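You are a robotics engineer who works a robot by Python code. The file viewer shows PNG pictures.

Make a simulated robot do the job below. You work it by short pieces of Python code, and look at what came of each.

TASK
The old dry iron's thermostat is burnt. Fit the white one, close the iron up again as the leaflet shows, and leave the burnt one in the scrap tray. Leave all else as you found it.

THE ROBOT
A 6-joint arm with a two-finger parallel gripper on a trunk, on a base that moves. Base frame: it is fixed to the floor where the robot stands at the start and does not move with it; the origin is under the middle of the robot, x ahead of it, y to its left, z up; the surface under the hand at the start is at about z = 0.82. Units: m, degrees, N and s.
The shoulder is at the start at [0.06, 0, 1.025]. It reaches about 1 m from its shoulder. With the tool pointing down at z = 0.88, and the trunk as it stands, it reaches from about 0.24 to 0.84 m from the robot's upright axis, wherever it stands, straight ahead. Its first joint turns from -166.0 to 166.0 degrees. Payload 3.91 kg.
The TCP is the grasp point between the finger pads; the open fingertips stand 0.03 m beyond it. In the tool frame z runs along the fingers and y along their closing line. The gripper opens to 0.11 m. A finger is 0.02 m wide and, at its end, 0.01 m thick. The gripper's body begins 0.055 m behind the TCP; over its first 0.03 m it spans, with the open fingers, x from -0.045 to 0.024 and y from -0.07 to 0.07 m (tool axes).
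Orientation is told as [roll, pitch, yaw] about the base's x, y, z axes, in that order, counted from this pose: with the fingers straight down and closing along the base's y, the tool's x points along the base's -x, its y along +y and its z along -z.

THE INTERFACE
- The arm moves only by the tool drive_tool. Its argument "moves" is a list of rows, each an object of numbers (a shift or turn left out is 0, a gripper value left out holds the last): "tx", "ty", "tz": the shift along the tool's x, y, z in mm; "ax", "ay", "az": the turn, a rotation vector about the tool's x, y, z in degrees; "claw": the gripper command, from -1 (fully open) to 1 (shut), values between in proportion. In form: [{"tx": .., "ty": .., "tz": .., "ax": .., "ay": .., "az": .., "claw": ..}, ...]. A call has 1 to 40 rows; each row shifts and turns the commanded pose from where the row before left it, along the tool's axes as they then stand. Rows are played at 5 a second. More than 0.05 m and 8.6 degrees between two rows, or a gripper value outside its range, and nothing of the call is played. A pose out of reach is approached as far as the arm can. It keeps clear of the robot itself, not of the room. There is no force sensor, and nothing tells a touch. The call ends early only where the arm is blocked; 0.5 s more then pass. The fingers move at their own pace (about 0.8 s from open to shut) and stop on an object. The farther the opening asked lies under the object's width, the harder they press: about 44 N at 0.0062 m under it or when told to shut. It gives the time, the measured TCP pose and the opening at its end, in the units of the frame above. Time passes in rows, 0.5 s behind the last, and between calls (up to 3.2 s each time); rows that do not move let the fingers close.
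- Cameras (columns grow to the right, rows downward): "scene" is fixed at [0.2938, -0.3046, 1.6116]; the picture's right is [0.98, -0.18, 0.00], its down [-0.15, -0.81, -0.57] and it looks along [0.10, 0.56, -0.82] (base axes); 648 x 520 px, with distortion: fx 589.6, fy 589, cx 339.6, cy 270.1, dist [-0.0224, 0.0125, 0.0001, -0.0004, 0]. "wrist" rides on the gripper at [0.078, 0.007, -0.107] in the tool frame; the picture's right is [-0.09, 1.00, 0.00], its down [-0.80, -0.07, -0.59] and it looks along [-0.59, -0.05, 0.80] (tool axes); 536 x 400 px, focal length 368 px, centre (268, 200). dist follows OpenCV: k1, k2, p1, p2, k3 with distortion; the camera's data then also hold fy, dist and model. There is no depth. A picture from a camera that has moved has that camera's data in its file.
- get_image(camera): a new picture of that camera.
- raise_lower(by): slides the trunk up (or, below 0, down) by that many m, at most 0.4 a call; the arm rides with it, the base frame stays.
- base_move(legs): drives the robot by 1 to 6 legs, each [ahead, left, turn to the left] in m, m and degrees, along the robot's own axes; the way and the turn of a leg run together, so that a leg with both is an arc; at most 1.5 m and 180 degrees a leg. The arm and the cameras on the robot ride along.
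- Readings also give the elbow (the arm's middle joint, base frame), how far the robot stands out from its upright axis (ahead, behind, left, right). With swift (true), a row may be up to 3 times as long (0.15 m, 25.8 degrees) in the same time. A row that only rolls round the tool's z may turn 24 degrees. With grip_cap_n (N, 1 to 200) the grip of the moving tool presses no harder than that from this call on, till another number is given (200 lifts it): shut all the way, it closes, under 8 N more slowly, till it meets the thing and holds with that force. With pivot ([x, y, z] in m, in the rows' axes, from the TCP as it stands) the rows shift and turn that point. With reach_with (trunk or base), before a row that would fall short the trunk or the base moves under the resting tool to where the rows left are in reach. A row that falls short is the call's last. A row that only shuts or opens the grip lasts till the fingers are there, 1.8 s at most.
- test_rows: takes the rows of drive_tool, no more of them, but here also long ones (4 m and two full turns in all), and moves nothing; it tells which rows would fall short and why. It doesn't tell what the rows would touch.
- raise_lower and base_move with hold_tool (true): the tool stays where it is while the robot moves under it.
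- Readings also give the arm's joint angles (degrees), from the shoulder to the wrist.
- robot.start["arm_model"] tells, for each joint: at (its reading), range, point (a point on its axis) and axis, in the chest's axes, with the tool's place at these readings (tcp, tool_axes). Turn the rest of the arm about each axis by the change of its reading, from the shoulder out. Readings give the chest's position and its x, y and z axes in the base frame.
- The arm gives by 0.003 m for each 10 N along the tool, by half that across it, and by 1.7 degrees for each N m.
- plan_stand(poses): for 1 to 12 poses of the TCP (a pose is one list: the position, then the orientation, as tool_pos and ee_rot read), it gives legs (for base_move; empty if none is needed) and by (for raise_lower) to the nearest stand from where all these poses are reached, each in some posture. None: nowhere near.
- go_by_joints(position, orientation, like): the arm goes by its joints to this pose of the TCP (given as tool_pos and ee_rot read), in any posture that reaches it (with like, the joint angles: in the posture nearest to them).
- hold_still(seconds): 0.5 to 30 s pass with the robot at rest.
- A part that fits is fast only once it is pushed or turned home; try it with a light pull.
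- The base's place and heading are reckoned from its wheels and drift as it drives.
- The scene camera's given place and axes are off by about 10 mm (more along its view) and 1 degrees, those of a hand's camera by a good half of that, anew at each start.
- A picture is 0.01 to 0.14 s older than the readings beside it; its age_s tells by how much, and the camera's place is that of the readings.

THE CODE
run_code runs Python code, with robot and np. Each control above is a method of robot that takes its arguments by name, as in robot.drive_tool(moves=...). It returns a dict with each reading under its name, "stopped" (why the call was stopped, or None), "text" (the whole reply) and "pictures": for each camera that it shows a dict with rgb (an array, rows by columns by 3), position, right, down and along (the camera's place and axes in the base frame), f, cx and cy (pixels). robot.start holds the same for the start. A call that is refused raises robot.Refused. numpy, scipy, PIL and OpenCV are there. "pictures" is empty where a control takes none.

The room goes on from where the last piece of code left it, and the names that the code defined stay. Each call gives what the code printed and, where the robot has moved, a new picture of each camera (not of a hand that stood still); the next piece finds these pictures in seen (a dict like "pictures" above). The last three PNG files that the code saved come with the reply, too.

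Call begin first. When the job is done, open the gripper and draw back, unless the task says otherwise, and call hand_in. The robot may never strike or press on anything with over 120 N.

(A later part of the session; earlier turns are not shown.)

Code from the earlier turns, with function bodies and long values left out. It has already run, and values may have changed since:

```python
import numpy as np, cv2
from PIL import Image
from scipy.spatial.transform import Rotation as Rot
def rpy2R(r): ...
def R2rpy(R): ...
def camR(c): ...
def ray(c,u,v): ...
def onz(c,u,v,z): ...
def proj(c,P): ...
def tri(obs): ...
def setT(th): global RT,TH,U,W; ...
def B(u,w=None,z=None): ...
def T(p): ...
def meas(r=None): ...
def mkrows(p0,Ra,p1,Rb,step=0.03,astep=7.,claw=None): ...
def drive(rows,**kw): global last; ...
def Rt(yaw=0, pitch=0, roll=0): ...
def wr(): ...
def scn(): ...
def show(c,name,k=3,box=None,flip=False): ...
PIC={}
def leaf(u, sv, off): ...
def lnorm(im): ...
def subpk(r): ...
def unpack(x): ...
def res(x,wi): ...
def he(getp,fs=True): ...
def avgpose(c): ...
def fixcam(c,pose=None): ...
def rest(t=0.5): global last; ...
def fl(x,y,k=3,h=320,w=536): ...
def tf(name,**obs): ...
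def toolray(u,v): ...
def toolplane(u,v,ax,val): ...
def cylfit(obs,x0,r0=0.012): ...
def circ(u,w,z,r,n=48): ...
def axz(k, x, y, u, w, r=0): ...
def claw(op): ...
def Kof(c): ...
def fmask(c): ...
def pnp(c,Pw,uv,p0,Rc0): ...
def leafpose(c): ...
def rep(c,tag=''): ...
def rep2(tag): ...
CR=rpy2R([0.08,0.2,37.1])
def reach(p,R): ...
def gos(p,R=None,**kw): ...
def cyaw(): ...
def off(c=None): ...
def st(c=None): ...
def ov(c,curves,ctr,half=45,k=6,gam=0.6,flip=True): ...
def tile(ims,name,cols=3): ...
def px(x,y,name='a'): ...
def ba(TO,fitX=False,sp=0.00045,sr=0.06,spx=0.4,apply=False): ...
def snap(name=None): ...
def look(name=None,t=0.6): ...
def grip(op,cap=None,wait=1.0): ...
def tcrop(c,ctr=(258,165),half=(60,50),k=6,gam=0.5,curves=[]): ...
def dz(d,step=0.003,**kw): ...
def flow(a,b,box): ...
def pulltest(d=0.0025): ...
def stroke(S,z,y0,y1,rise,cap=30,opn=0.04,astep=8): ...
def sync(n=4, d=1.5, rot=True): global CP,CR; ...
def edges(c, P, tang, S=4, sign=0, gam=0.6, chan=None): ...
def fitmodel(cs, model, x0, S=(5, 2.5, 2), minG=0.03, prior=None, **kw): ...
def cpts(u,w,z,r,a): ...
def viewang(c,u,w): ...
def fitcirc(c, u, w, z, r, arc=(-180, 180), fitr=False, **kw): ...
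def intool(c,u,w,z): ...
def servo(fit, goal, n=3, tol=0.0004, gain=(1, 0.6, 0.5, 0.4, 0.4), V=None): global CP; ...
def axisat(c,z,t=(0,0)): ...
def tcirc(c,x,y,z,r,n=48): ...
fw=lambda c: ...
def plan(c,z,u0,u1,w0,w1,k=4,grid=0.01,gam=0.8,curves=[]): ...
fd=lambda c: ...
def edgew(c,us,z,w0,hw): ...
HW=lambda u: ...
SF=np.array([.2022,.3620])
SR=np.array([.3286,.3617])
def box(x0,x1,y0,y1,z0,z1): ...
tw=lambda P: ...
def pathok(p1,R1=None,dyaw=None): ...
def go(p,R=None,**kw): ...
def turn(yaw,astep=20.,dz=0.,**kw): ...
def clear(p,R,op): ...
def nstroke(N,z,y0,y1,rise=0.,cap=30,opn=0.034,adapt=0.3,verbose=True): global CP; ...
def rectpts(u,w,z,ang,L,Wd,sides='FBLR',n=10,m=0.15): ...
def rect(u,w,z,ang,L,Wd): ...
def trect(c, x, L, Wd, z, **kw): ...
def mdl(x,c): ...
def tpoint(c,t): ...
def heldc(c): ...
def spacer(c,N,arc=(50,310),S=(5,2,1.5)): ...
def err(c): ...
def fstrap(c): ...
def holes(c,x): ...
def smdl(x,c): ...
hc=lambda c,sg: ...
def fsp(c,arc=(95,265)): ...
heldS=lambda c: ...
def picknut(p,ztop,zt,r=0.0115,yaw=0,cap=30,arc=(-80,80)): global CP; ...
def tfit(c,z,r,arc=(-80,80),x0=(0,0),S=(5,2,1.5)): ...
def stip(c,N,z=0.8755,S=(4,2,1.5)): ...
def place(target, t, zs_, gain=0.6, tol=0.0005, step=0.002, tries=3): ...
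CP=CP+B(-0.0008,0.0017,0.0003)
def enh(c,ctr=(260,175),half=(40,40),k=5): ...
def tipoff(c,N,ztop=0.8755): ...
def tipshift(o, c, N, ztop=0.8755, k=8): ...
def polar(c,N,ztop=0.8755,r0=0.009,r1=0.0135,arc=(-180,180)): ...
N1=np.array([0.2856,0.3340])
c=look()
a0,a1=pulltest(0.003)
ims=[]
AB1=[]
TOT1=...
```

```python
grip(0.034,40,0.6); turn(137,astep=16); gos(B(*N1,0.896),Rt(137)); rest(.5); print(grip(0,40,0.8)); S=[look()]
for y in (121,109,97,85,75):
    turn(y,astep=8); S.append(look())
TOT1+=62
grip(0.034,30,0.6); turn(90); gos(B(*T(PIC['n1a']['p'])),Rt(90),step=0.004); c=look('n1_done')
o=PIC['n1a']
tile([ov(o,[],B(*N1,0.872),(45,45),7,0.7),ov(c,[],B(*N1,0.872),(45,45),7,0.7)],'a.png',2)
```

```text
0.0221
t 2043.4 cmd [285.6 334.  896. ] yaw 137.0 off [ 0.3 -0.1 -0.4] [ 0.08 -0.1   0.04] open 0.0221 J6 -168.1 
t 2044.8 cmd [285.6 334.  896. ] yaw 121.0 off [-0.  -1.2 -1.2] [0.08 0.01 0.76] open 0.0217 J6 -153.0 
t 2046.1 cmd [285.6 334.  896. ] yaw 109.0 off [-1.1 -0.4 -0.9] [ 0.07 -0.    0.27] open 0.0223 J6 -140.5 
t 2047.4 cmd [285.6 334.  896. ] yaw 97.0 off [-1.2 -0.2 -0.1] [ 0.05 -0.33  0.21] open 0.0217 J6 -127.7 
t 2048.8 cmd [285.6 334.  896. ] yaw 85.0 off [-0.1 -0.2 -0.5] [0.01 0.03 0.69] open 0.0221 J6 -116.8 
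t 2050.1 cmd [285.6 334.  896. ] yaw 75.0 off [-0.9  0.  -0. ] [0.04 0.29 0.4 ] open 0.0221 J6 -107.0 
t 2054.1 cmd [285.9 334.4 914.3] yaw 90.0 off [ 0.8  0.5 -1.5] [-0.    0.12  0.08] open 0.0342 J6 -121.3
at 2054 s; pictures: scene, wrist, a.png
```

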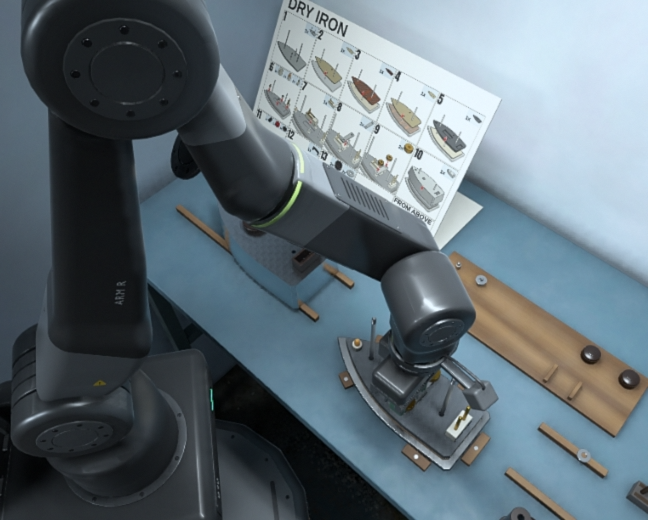

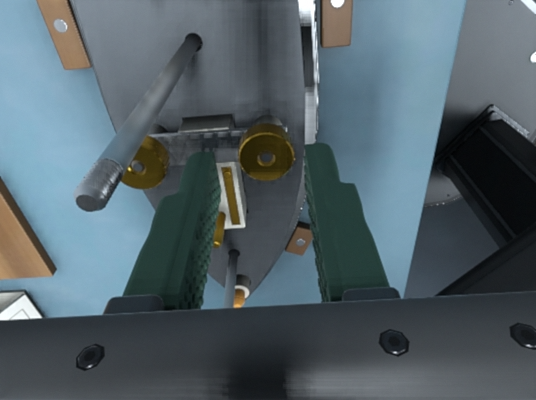

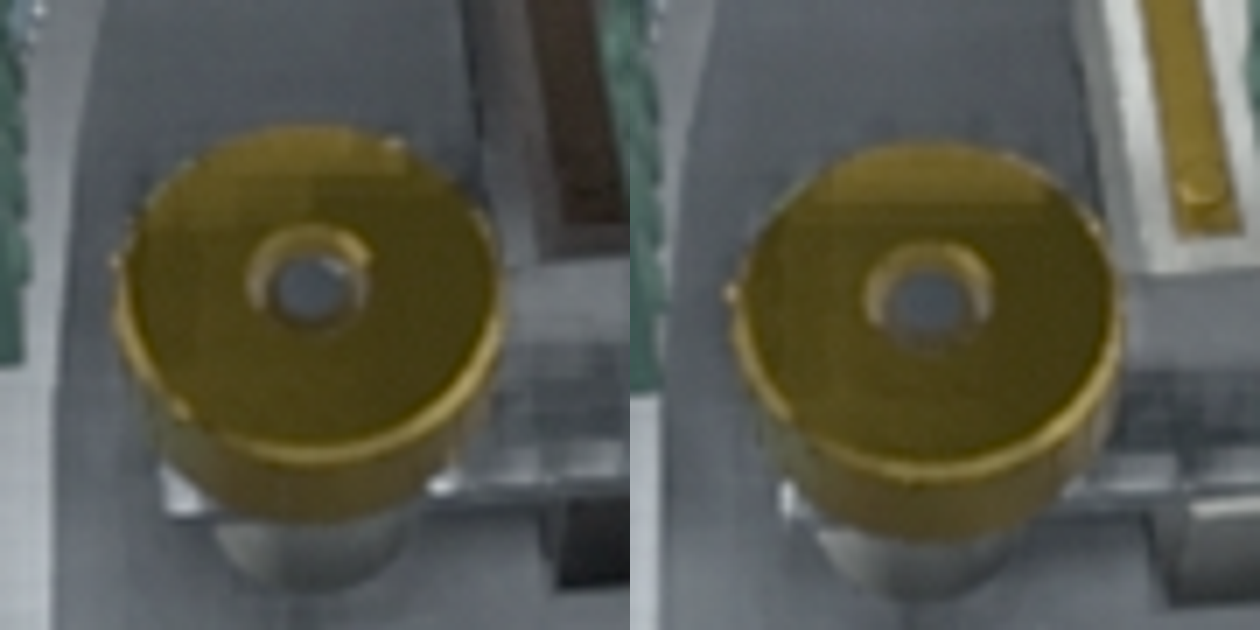

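```python
gos(B(*N1,0.93),step=0.005); gos(B(*N1,1.001),step=0.015); grip(0.06,30,0.6)
gos(B(0.310,0.3637,1.001),step=0.015); c90=look('fin90')
turn(0); gos(B(0.2807,0.3405,1.001),step=0.015); c0=look('fin0')
def full(c,gam=0.7): 
    im=Image.fromarray((255*(c['rgb']/255.)**gam).astype(np.uint8)); return im
tile([ov(PIC['in0'],[],B(0.265,0.362,0.87),(130,70),3,0.7),ov(c0,[],B(0.265,0.362,0.87),(130,70),3,0.7),ov(PIC['in90'],[],B(0.265,0.362,0.87),(130,70),3,0.7),ov(c90,[],B(0.265,0.362,0.87),(130,70),3,0.7)],'a.png',2)
print(SF,SR)
```

```text
t 2060.5 cmd [ 310.   363.7 1001. ] yaw 90.0 off [ 0.2 -0.8 -0.8] [ 0.21 -0.04  0.03] open 0.0601 J6 -122.0 
t 2063.5 cmd [ 280.7  340.5 1001. ] yaw -0.0 off [-1.3 -1.2  0.9] [ 0.28 -0.2   0.06] open 0.0601 J6 -30.0 
[0.2022 0.362 ] [0.3286 0.3617]
at 2064 s; pictures: scene, wrist, a.png
```

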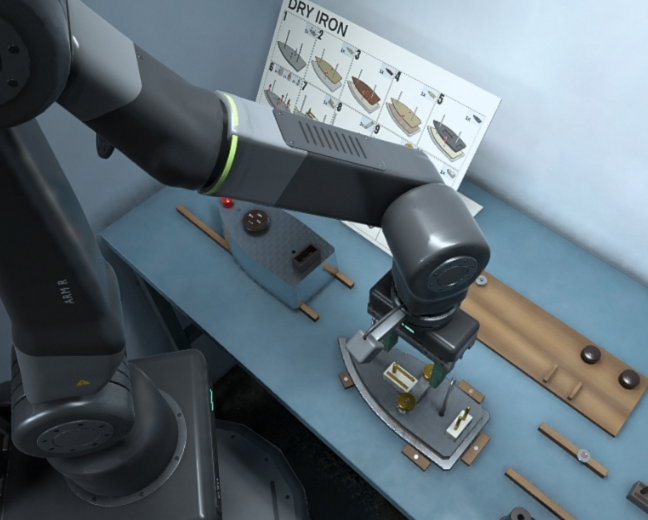

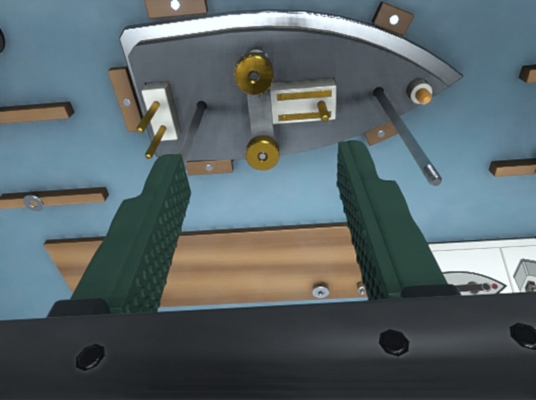

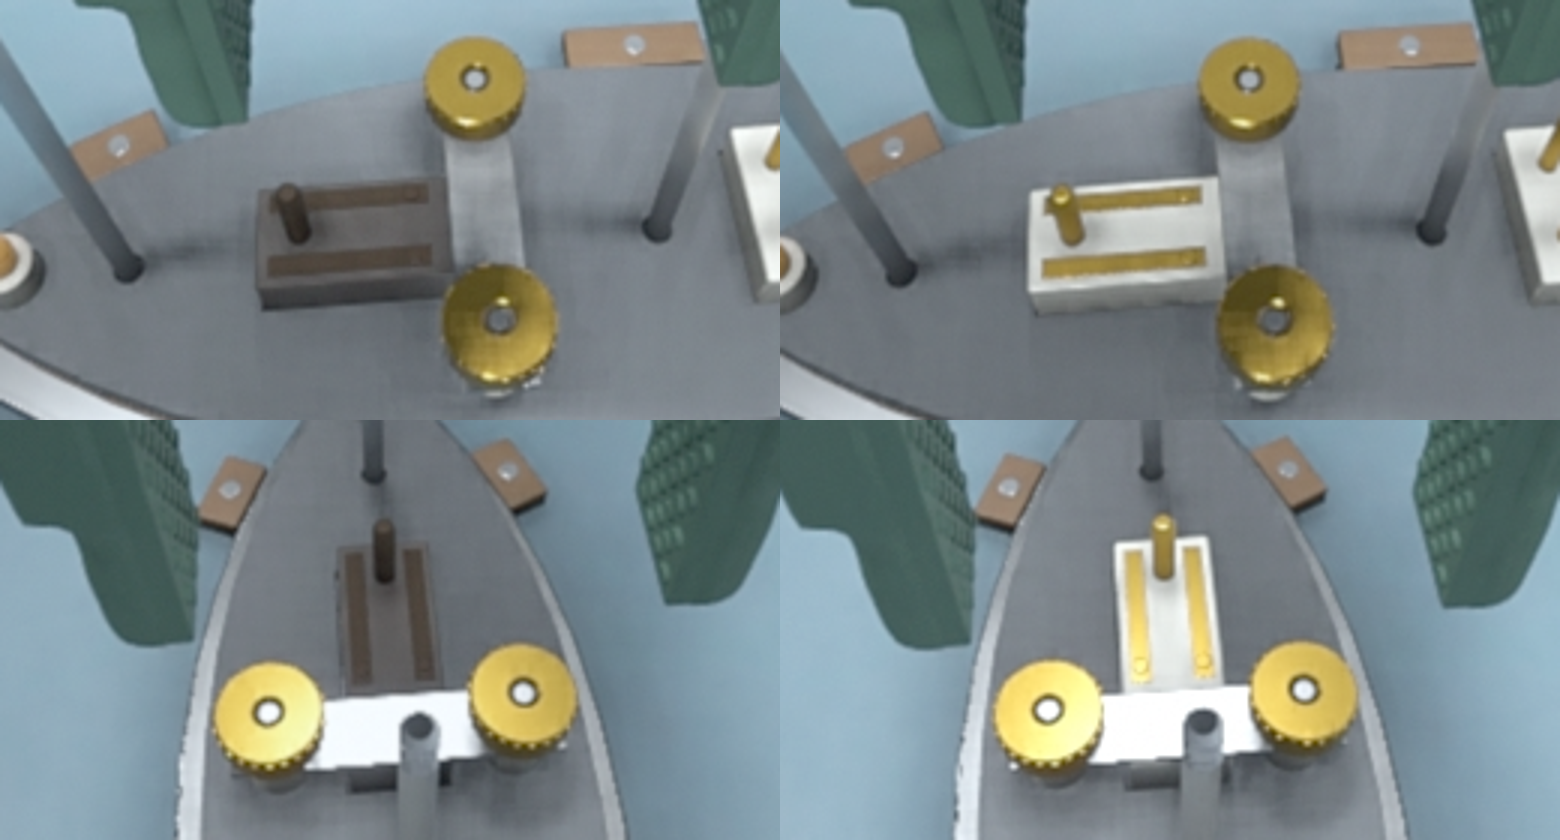

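```python
V={}
gos(B(*SR,0.999),step=0.012); V['R0']=look(); turn(90); V['R90']=look()
gos(B(*SF,0.999),step=0.015); V['F90']=look(); turn(0); V['F0']=look()
ims=[]
for k,c in V.items():
    S=SR if k[0]=='R' else SF
    ims.append(ov(c,[circ(*S,0.960,0.0018),circ(*S,0.955,0.003),B(*S,0.960)[None]],B(*S,0.957),(25,25),10,0.7))
tile(ims,'a.png',2)
```

```text
t 2065.6 cmd [328.6 361.7 999. ] yaw -0.0 off [-0.4  0.3 -1.1] [ 0.26 -0.11  0.03] open 0.0601 J6 -34.3 
t 2067.6 cmd [328.6 361.7 999. ] yaw 90.0 off [ 0.   0.  -1.7] [0.13 0.23 0.16] open 0.0601 J6 -124.6 
t 2070.3 cmd [202.2 362.  999. ] yaw 90.0 off [-0.3 -0.3 -3.2] [0.12 0.16 0.06] open 0.0601 J6 -107.6 
t 2072.3 cmd [202.2 362.  999. ] yaw -0.0 off [ 1.4  0.1 -1.7] [ 0.12 -0.24  0.02] open 0.0601 J6 -17.3
at 2072 s; pictures: scene, wrist, a.png
```

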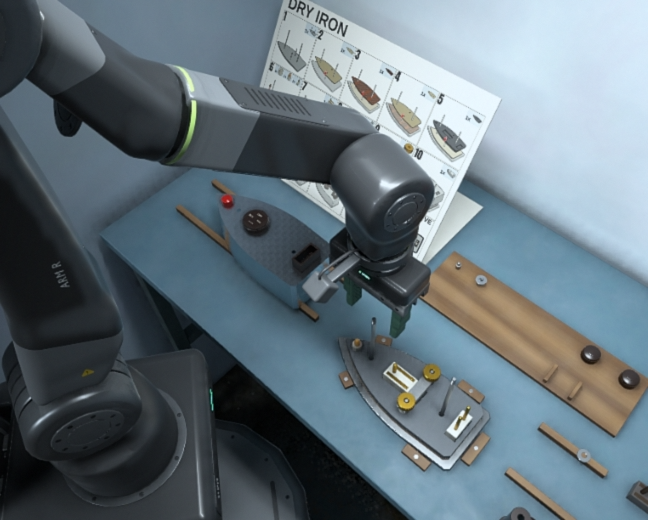

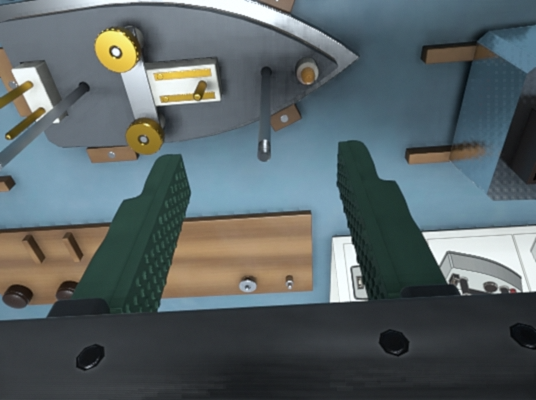

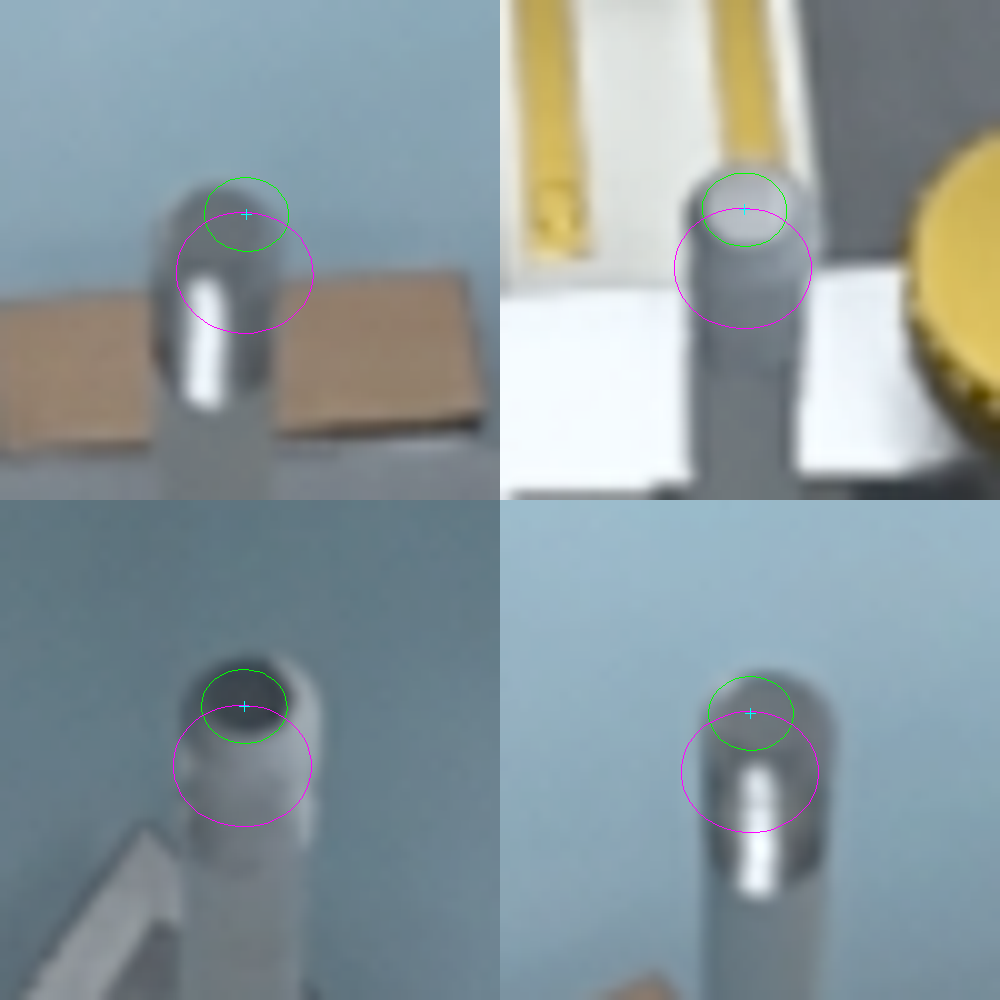

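```python
SR=np.array([0.3282,0.3618]); SF=np.array([0.2022,0.3621])
gos(B(*SF,1.04),step=0.015); turn(90); grip(0.11,200,0.8)
gos(B(-0.040,0.4035,1.04),step=0.03); gos(B(-0.040,0.4035,1.03),step=0.004); c=look()
gos(B(-0.040,0.4035,0.95),step=0.015); gos(B(-0.040,0.4035,0.9405),step=0.003); sync(3); gos(B(-0.040,0.4035,0.9385),Rt(90)); c2=look()
tile([full(PIC['cov_parked1']),full(c2),full(PIC['cov_rel']),full(PIC['cov_down'])],'a.png',2)
```

```text
t 2080.8 cmd [ -40.   403.5 1030. ] yaw 90.0 off [ 0.6 -0.6 -0. ] [ 0.29 -0.24 -0.08] open 0.1099 J6 -67.2 
  sync [ 1.   0.2 -1. ] sd [0.1 0.5 0.1] [ 0.27 -0.26 -0.05]
t 2087.7 cmd [-40.  403.5 938.5] yaw 90.0 off [0.6 1.  1.2] [-0.12  0.19 -0.06] open 0.1099 J6 -67.9
at 2088 s; pictures: scene, wrist, a.png
```

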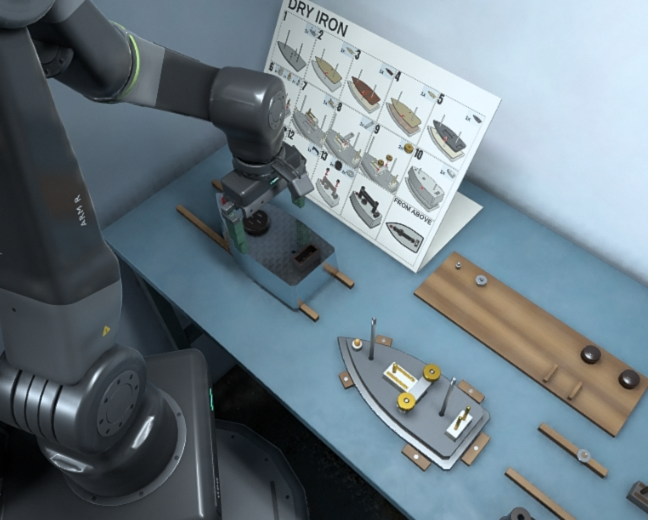

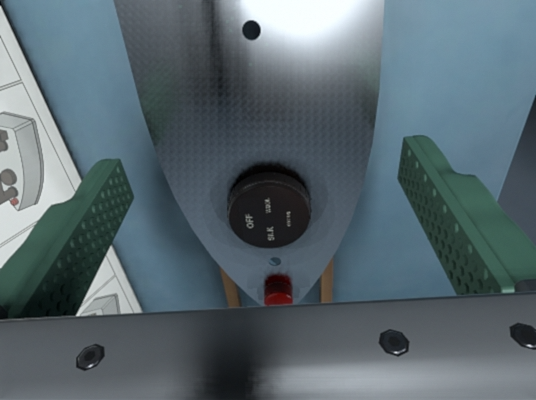

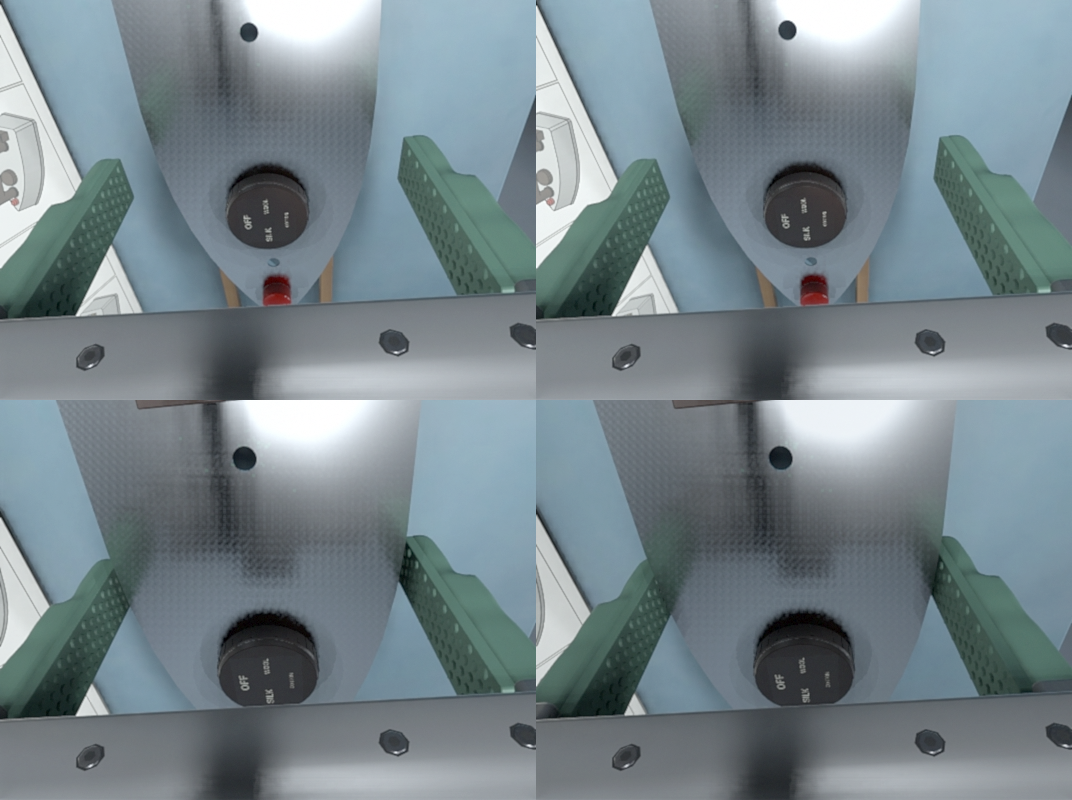

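```python
def hole(c,q,r=18,thr=0.5):
    g=c['rgb'].astype(float).mean(2); x0,y0=int(round(q[0]))-r,max(0,int(round(q[1]))-r); P=g[y0:y0+2*r+1,x0:x0+2*r+1]
    lo=np.percentile(P,5); hi=np.percentile(P,60); m=(P<lo+thr*(hi-lo)*0.8).astype(np.uint8)
    n,lab,stt,cen=cv2.connectedComponentsWithStats(m); i=1+np.argmax(stt[1:,4])
    return cen[i]+[x0,y0],stt[i,4]
ZC=0.8845+0.003
for k in ('cov_parked1','cov_rel','cov_down'):
    o=PIC[k]; q,ar=hole(o,(246,32) if k=='cov_parked1' else (245,58)); print(k,np.round(q,1),ar,np.round(T(onz(o,*q,ZC))*1000,1),np.round(((onz(o,*q,ZC)-o['p'])@o['R'])*1000,2))
o=PIC['cov1']; q,ar=hole(o,(245,58)); print('cov1',np.round(q,1),ar,np.round(T(onz(o,*q,0.8845))*1000,1),np.round(((onz(o,*q,0.8845)-o['p'])@o['R'])*1000,2))
HT=(onz(o,*q,0.8845)-o['p'])@o['R']
def covfit(c):
    q,ar=hole(c,proj(c,B(0.009,0.403,ZC))[0]); return T(onz(c,*q,ZC))[:2]
gos(B(-0.040,0.4035,0.925),step=0.004)
c,e=servo(covfit,lambda c:axisat(c,ZC,HT[:2]),n=3,tol=0.0006,gain=(.7,.6,.5,.4)); st(c)
```

```text
cov_parked1 [248.2  32.1] 262 [  8.1 404.4 887.5] [46.7  -1.04 52.99]
cov_rel [243.9  58.1] 423 [  7.8 404.1 887.5] [48.15 -0.42 12.88]
cov_down [244.   57.6] 414 [  7.4 403.5 887.5] [48.13 -0.42 13.52]
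cov1 [231.4  54. ] 316 [328.6 365.8 884.5] [49.48 -3.97 13.38]
  err [-1.51 -3.5 ] z 926.0
  err [ 0.04 -0.27] z 925.1
t 2091.2 cmd [-41.1 401.1 925. ] yaw 90.0 off [-0.7 -2.4  0.1] [-0.15  0.16 -0.06] open 0.1099 J6 -67.4
at 2091 s; pictures: scene, wrist
```

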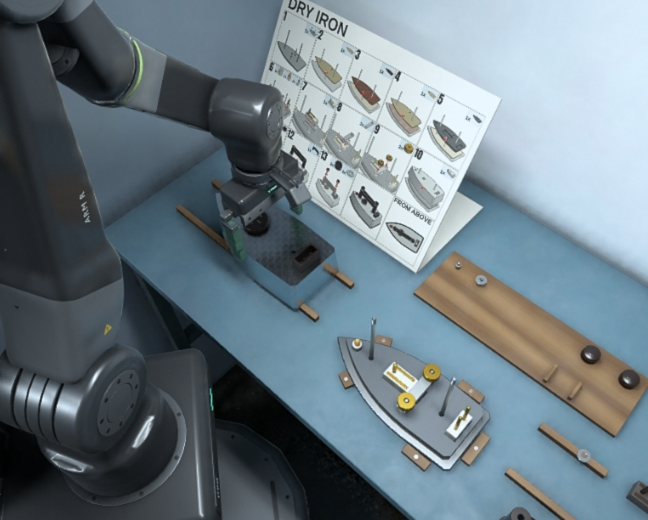

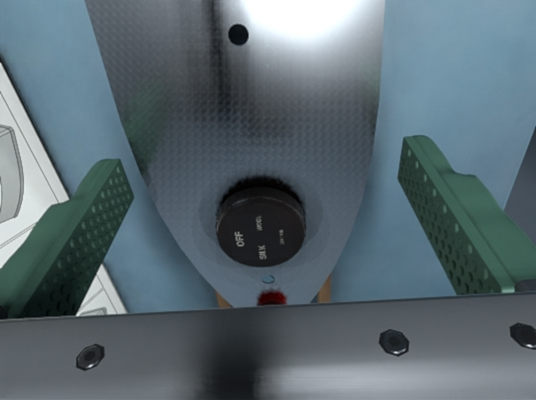

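```python
HT=np.array([0.04813,-0.00042,0.0135])
c,e=servo(covfit,lambda c:axisat(c,ZC,HT[:2]),n=4,tol=0.0006,gain=(.7,.6,.5,.4,.4)); st(c)
gos(np.r_[CP[:2],0.913],step=0.003); c=look(); print(np.round((covfit(c)-axisat(c,ZC,HT[:2]))*1000,2))
if np.abs(covfit(c)-axisat(c,ZC,HT[:2])).max()<0.002:
    gos(np.r_[CP[:2],0.9008],step=0.003); c=look(); print(hole(c,(244,58)),flow(PIC['cov_rel'],c,(235,230,305,290)))
```

```text
err [1.38 3.23] z 925.1
  err [0.41 1.27] z 925.7
  err [-1.14 -0.12] z 924.5
  err [ 0.25 -0.14] z 924.6
t 2096.4 cmd [-40.4 404.  925. ] yaw 90.0 off [ 0.1 -0.3 -0.4] [-0.1   0.17 -0.05] open 0.1099 J6 -67.8 
t 2098.1 cmd [-40.4 404.  913. ] yaw 90.0 off [-0.  -0.5  0.3] [-0.11  0.17 -0.01] open 0.1099 J6 -67.8 
[-0.03 -0.06]
t 2100.2 cmd [-40.4 404.  900.8] yaw 90.0 off [-0.3 -0.   0. ] [-0.09  0.13 -0.05] open 0.1099 J6 -67.7 
(array([246.1698,  54.0425]), np.int32(424)) [ 1.65 -2.99  0.96]
at 2100 s; pictures: scene, wrist
```

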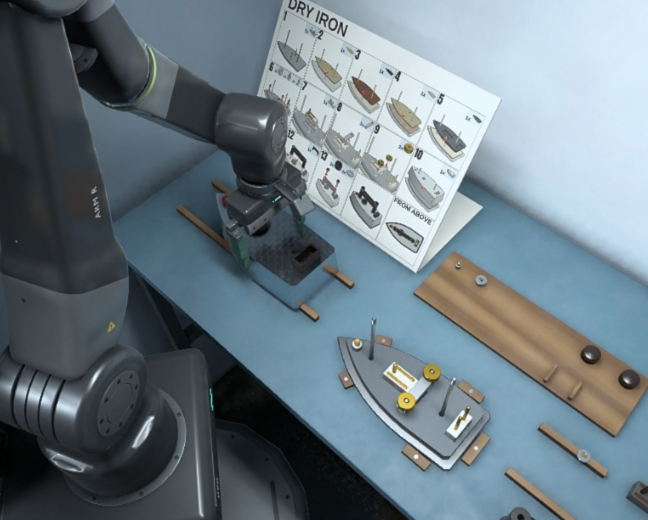

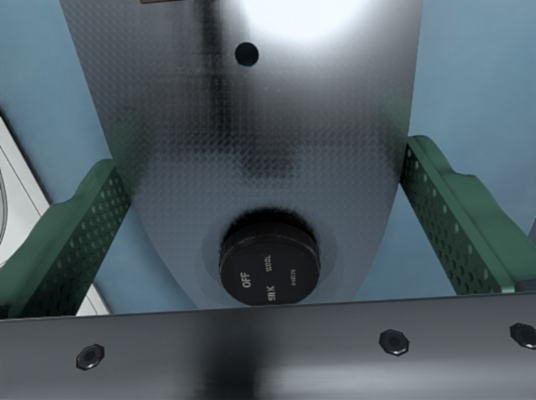

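```python
dz(0.001); gos(CP+B(0.0007,-0.0004,-0.001)); c=look(); print(hole(c,(244,58)))
print(grip(0,200,1.2)); a=look('cov_g2'); print(hole(a,(244,58)),flow(PIC['cov_down'],a,(235,230,305,290)))
dz(0.006,step=0.002); b=look(); print(hole(b,(244,58)),flow(a,b,(235,230,305,290)))
dz(0.025,step=0.005); b=look('cov_up2'); print(hole(b,(244,58)),flow(a,b,(235,230,305,290)),flow(PIC['cov_z1000'],b,(235,230,305,290)))
tile([full(PIC[k]) for k in ('cov_z968','cov_z980','cov_z1000','cov_top')],'a.png',2)
```

```text
t 2101.7 cmd [-39.7 403.6 900.8] yaw 90.0 off [-1.3  0.2 -0.2] [-0.11  0.15 -0.06] open 0.1099 J6 -67.8 
(array([244.0383,  56.9569]), np.int32(418))
0.1024
t 2105.2 cmd [-39.7 403.6 900.8] yaw 90.0 off [-1.1  0.4 -0.8] [-0.19  0.06 -0.05] open 0.1024 J6 -67.7 
(array([244.6184,  57.6401]), np.int32(414)) [0.44 0.33 0.91]
t 2106.8 cmd [-39.7 403.6 906.8] yaw 90.0 off [-0.5 -0.6  0.9] [-0.29 -0.08 -0.1 ] open 0.1024 J6 -67.6 
(array([244.6425,  57.6014]), np.int32(414)) [ 0.   -0.02  1.  ]
t 2108.9 cmd [-39.7 403.6 931.8] yaw 90.0 off [-0.8 -0.8 -0.5] [-0.25 -0.09 -0.05] open 0.1024 J6 -67.6 
(array([244.5571,  57.7156]), np.int32(429)) [ 0.   -0.02  1.  ] [0.45 0.33 0.88]
at 2109 s; pictures: scene, wrist, a.png
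```

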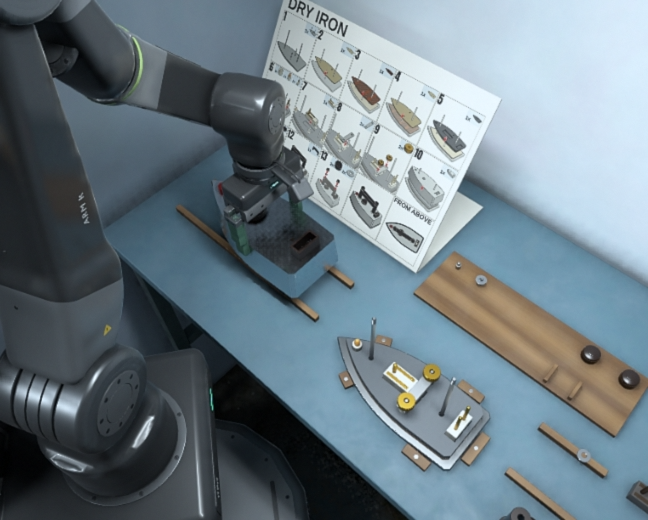

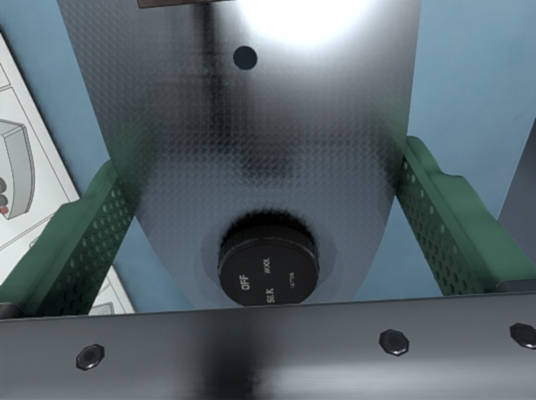

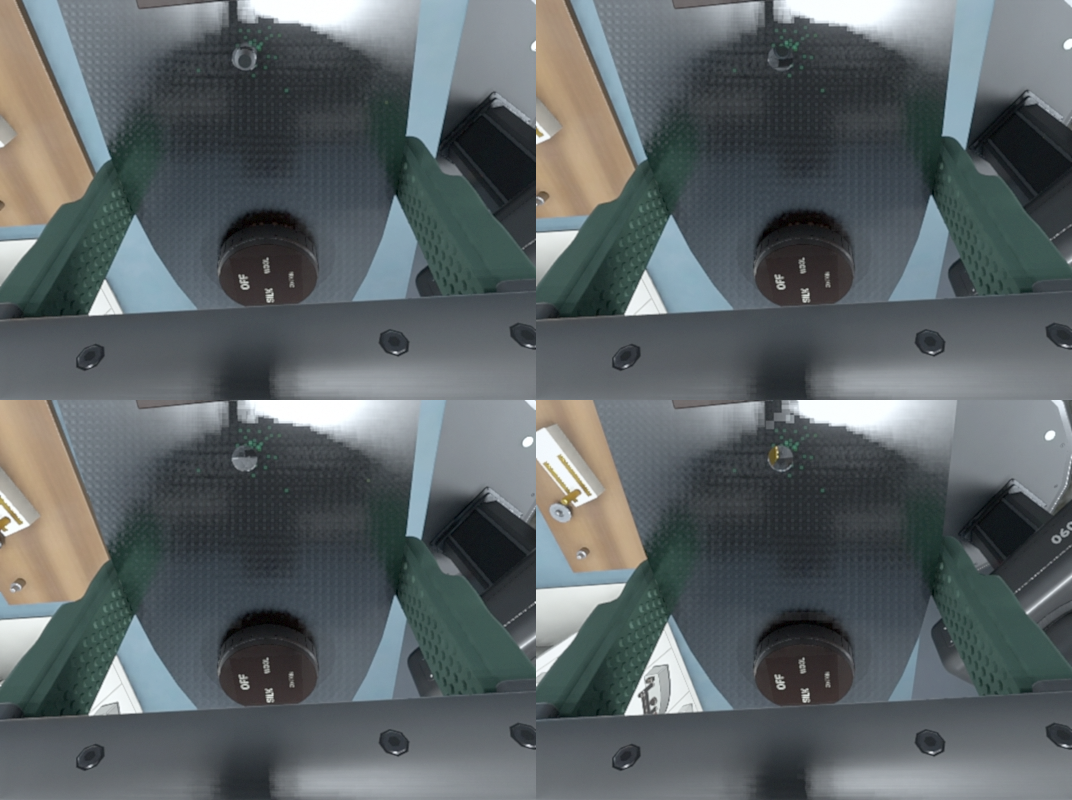

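```python
CV=np.array([0.2792,0.3618])
gos(np.r_[CP[:2],1.058],step=0.012); gos(B(*CV,1.058),step=0.018); c=look(); sync(3); gos(B(*CV,1.05),Rt(90),step=0.004); c=look()
gos(B(*CV,1.0),step=0.006)
c=place(CV,[0,0,0],[0.990,0.981],tol=0.0006)
print(flow(b,c,(235,230,305,290)))
hc=lambda c,k=8:ov(c,[],(245,58),(24,24),k,0.6,flip=False)
tile([hc(PIC['cov_z980']),hc(c),hc(PIC['cov_z968'])],'a.png',3)
```

```text
t 2117.3 cmd [ 279.2  361.8 1058. ] yaw 90.0 off [-0.8 -0.8  1.4] [-0.26  0.01 -0.08] open 0.1024 J6 -118.0 
  sync [-0.1 -0.2  0.9] sd [0.5 0.6 0.4] [-0.26  0.02 -0.1 ]
t 2122.0 cmd [ 279.2  361.8 1050. ] yaw 90.0 off [ 0.9  0.  -0.8] [0.1  0.4  0.02] open 0.1024 J6 -118.6 
t 2124.8 cmd [ 279.2  361.8 1000. ] yaw 90.0 off [-1.  -0.1 -0.2] [ 0.11  0.39 -0.07] open 0.1024 J6 -118.6 
t 2127.1 cmd [279.8 361.8 990. ] yaw 90.0 off [ 0.9  0.4 -1.3] [ 0.1   0.42 -0.09] open 0.1024 J6 -118.7 
   e [-1.45 -0.45]
t 2129.0 cmd [278.9 361.6 981. ] yaw 90.0 off [ 0.3  0.1 -1.4] [ 0.09  0.37 -0.08] open 0.1024 J6 -118.7 
   e [-0.01  0.1 ]
[-0.01 -0.05  0.96]
at 2129 s; pictures: scene, wrist, a.png
```

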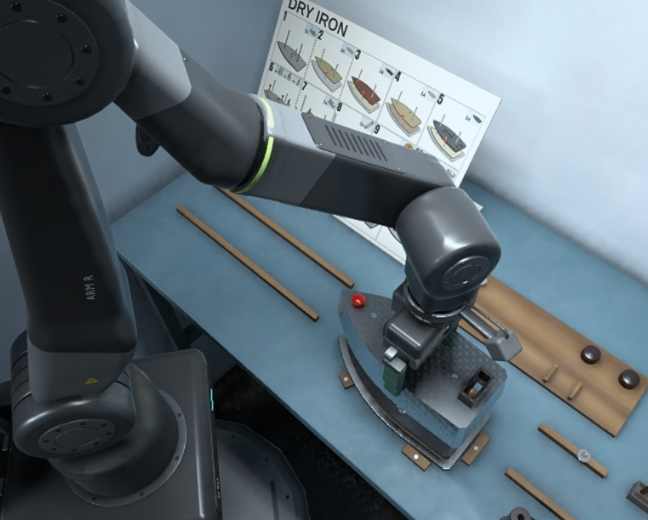

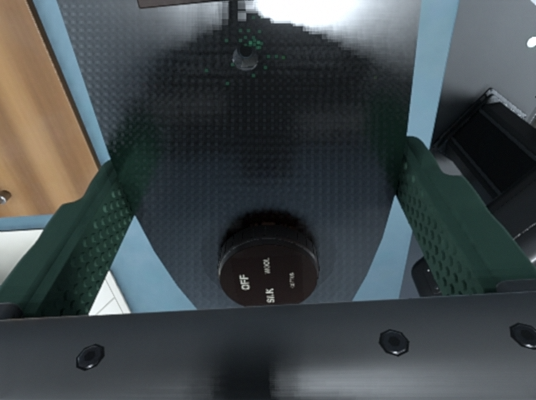

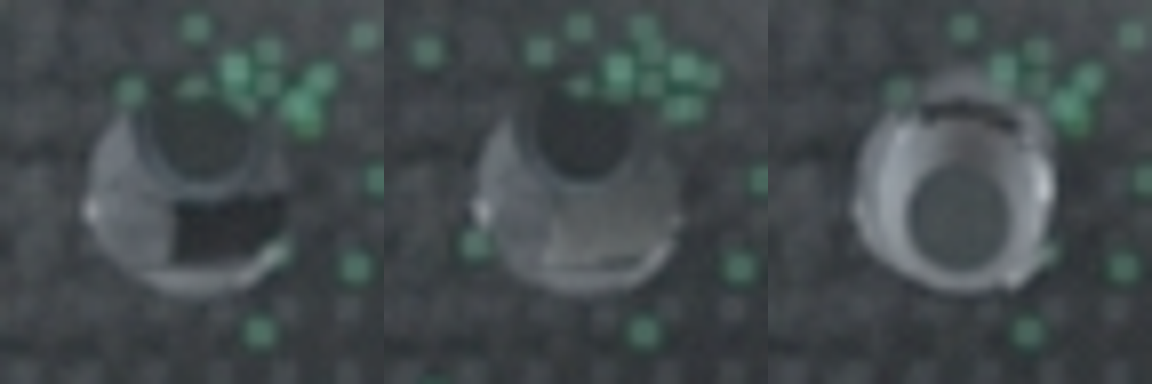

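```python
Rc=Rot.from_rotvec(B(0,-0.3,0),degrees=True).as_matrix()@CR
ims=[]; ref=c
for z in (0.977,0.973,0.969,0.964,0.958):
    gos(np.r_[CP[:2],z],Rc,step=0.0015); c=look(); fl=flow(ref,c,(235,230,305,290)); print('   ',fl); ims.append(hc(c,5))
    if off(c)[0][2]>1.6 or abs(fl[1])>0.7: print('contact?'); break
tile(ims,'a.png',5)
```

```text
t 2130.6 cmd [278.9 361.6 977. ] yaw 90.0 off [ 0.  -0.4 -1.9] [ 0.43  0.27 -0.06] open 0.1024 J6 -118.4 
    [-0.   -0.02  1.  ]
t 2132.1 cmd [278.9 361.6 973. ] yaw 90.0 off [-0.2 -0.5 -1.2] [ 0.44  0.1  -0.07] open 0.1024 J6 -118.2 
    [-0. -0.  1.]
t 2133.6 cmd [278.9 361.6 969. ] yaw 90.0 off [-0.4  0.8 -1.8] [ 0.31  0.33 -0.05] open 0.1024 J6 -118.4 
    [-0.   -0.01  1.  ]
t 2135.2 cmd [278.9 361.6 964. ] yaw 90.0 off [-0.8  1.3  0.9] [0.39 0.24 0.13] open 0.1024 J6 -118.3 
    [-0.    0.02  1.  ]
t 2136.7 cmd [278.9 361.6 958. ] yaw 90.0 off [-0.3  0.9  6.6] [0.43 0.2  0.06] open 0.1024 J6 -118.5 
    [-0.01  0.04  0.99]
contact?
at 2137 s; pictures: scene, wrist, a.png
```

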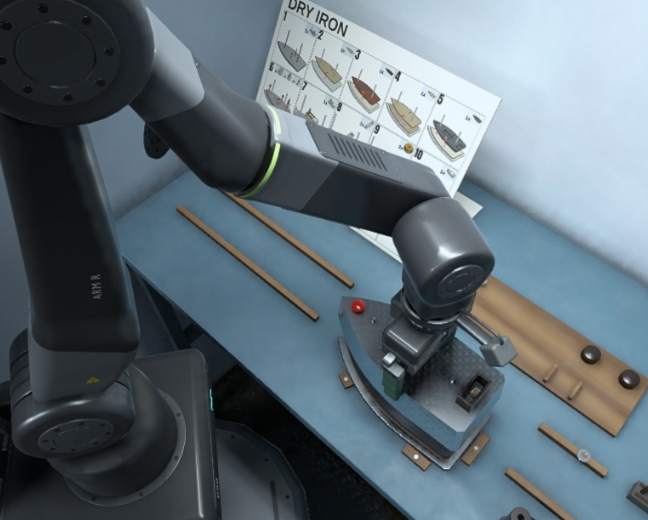

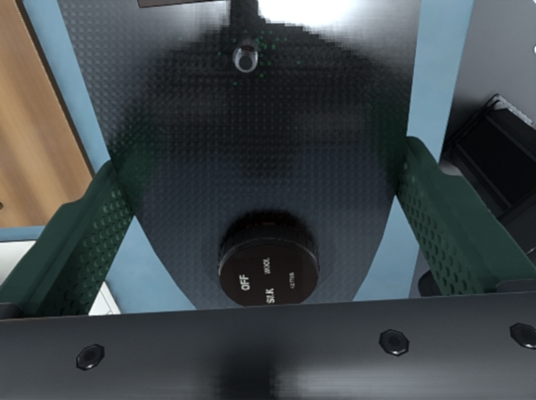

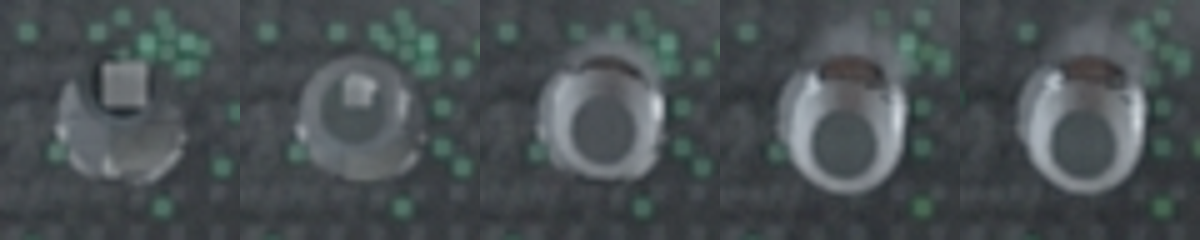

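```python
dz(0.009,step=0.002); c=look(); ims=[hc(c,8)]
sync(3,d=1.0,rot=False)
gos(B(CV[0],0.3614,0.967),step=0.002); c=look(); ims.append(hc(c,8))
s=scn(); ims.append(Image.fromarray(s['rgb']).crop((345,292,393,340)).resize((384,384),Image.BICUBIC))
tile(ims,'a.png',3)
```

```text
t 2138.6 cmd [278.9 361.6 967. ] yaw 90.0 off [ 0.5  0.7 -0.9] [0.26 0.22 0.02] open 0.1024 J6 -118.2 
  sync [ 0.5  0.7 -1.1] sd [0.3 0.2 0.8] [0.27 0.22 0.04]
t 2142.8 cmd [279.2 361.4 967. ] yaw 90.0 off [-0.3 -0.3 -1. ] [ 0.28  0.17 -0.02] open 0.1024 J6 -118.3
at 2143 s; pictures: scene, wrist, a.png
```

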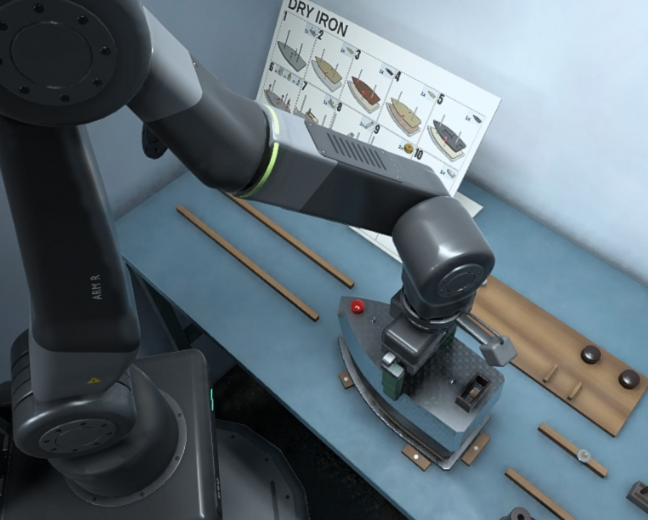

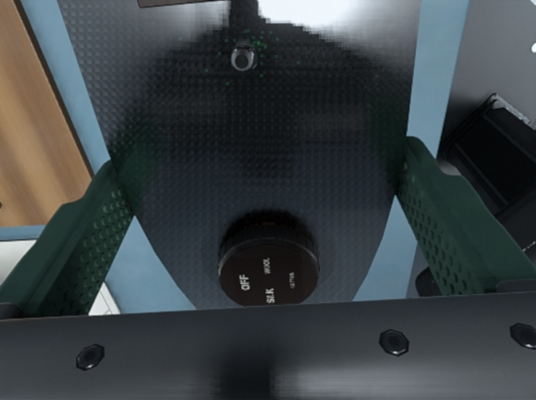

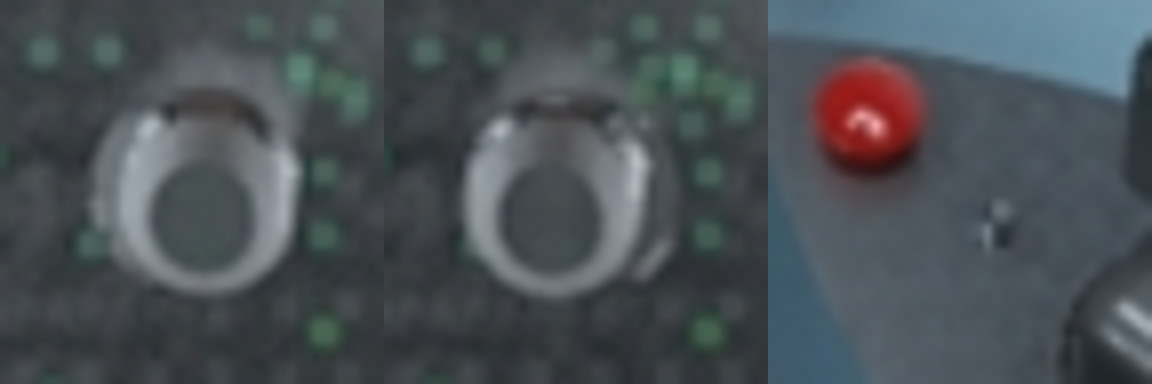

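```python
dz(0.001); gos(CP+B(0.0005,0.0007,-0.001)); c=look(); ims=[hc(c,8)]
gos(np.r_[CP[:2],0.9625],step=0.0015); c=look(); ims.append(hc(c,8))
tile(ims,'a.png',3)
```

```text
t 2144.6 cmd [279.7 362.1 967. ] yaw 90.0 off [-0.4 -0.4 -1.3] [ 0.31  0.22 -0.01] open 0.1024 J6 -118.4 
t 2146.1 cmd [279.7 362.1 962.5] yaw 90.0 off [-0.9 -1.7  0.6] [ 0.42 -0.03  0.05] open 0.1024 J6 -118.2
at 2146 s; pictures: scene, wrist, a.png
```

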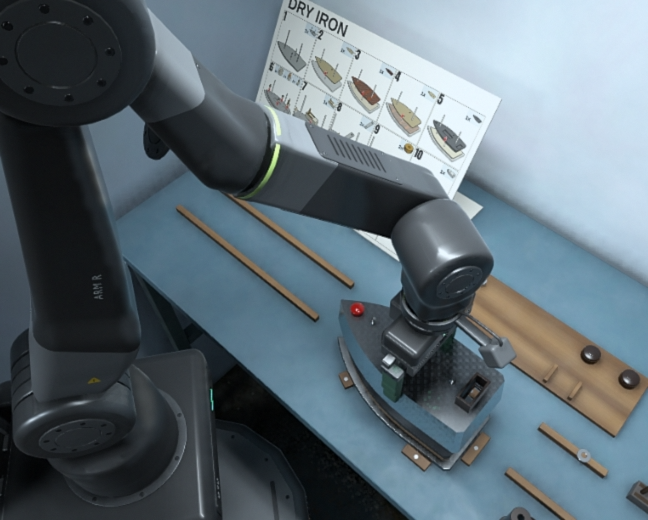

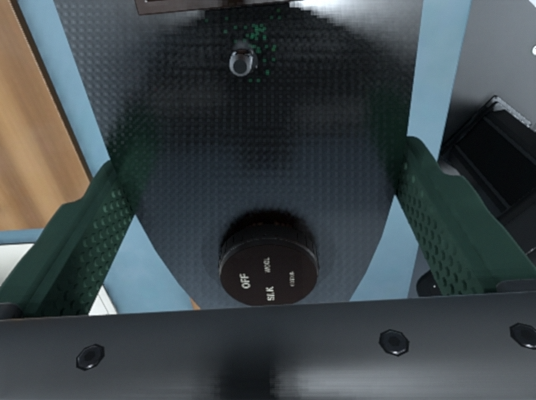

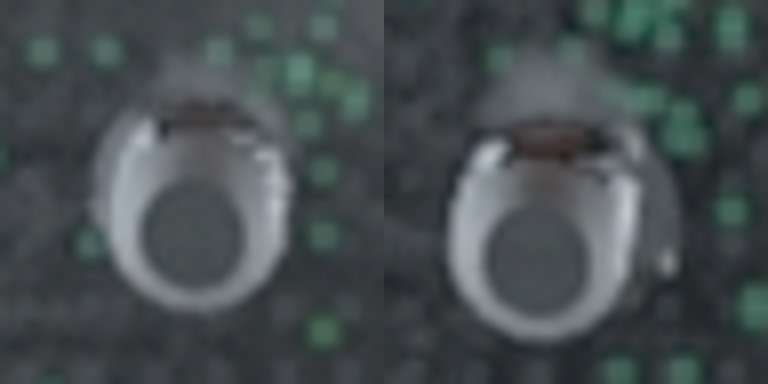

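```python
print(flow(ref,c,(235,230,305,290)),flow(ref,c,(130,0,200,14)))
tile([ov(ref,[],(250,45),(130,45),4,0.6,flip=False),ov(c,[],(250,45),(130,45),4,0.6,flip=False)],'a.png',1)
# effect of a 1 degree tip about the closing line through the pads (tool z 0.022)
for nm,P in (('dial',(-0.0365,0,0.0)),('hole',HT),('shroud',(0.066,-0.02,0.0135))):
    P=np.array(P); piv=np.array([0,0,0.022]); P2=Rot.from_rotvec([0,1,0],degrees=True).apply(P-piv)+piv
    print(nm,np.round(proj(c,c['p']+c['R']@P),1),np.round(proj(c,c['p']+c['R']@P2)-proj(c,c['p']+c['R']@P),2),np.round((P2-P)*1000,2))
```

```text
[ 0.3  -1.32  0.92] [-2.13  7.01  0.63]
dial [[269.1 283.1]] [[ 0.07 -0.61]] [-0.38  0.    0.64]
hole [[244.   57.6]] [[-0.08  1.36]] [-0.16  0.   -0.84]
shroud [[163.7  -4.3]] [[-0.83  1.32]] [-0.16  0.   -1.15]
at 2146 s; pictures: a.png
```

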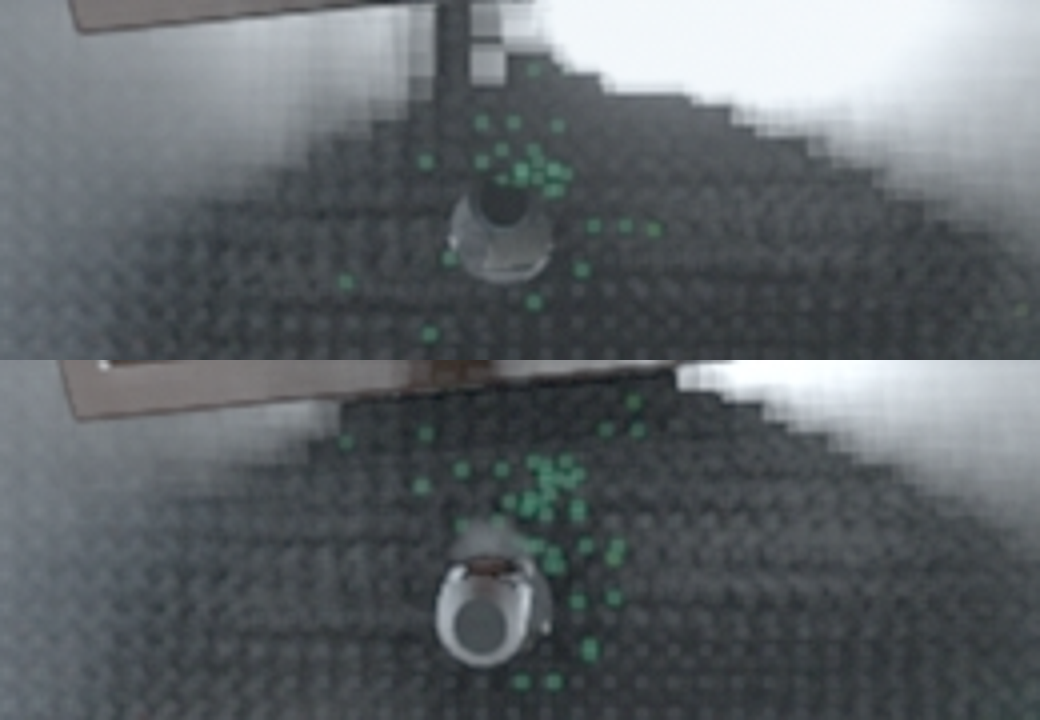

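```python
ims=[hc(c,6)]
gos(CP+B(0,0.0008,0.0003)); c=look(); ims.append(hc(c,6)); print(flow(ref,c,(235,230,305,290)))
tile(ims,'a.png',3)
```

```text
t 2147.0 cmd [279.7 362.9 962.8] yaw 90.0 off [-0.8 -2.   0.1] [0.28 0.21 0.11] open 0.1024 J6 -118.4 
[ 0.31 -1.35  0.92]
at 2147 s; pictures: scene, wrist, a.png
```

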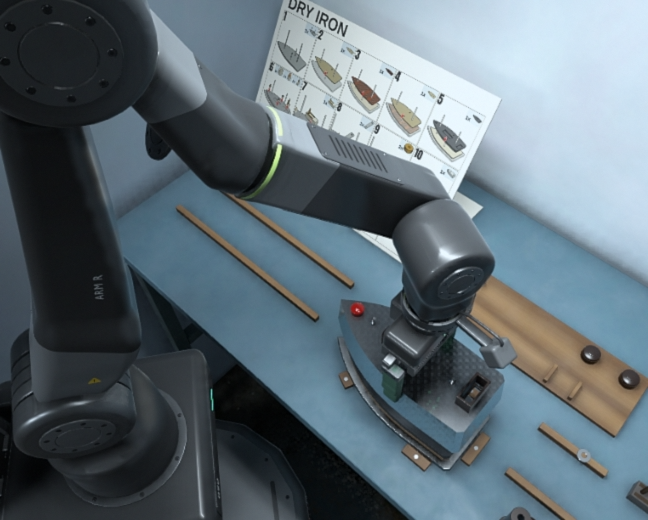

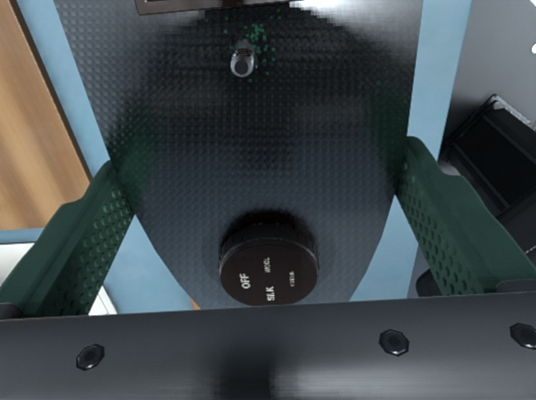

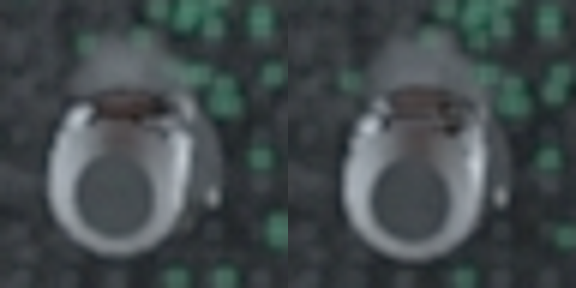

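```python
ims=[hc(c,6)]
gos(CP+B(0,0.0007,0.0)); c=look(); ims.append(hc(c,6)); print(flow(ref,c,(235,230,305,290)))
tile(ims,'a.png',3)
```

```text
t 2148.0 cmd [279.7 363.6 962.8] yaw 90.0 off [-0.2 -2.3 -0.2] [0.25 0.13 0.15] open 0.1024 J6 -118.2 
[ 0.31 -1.34  0.92]
at 2148 s; pictures: scene, wrist, a.png
```

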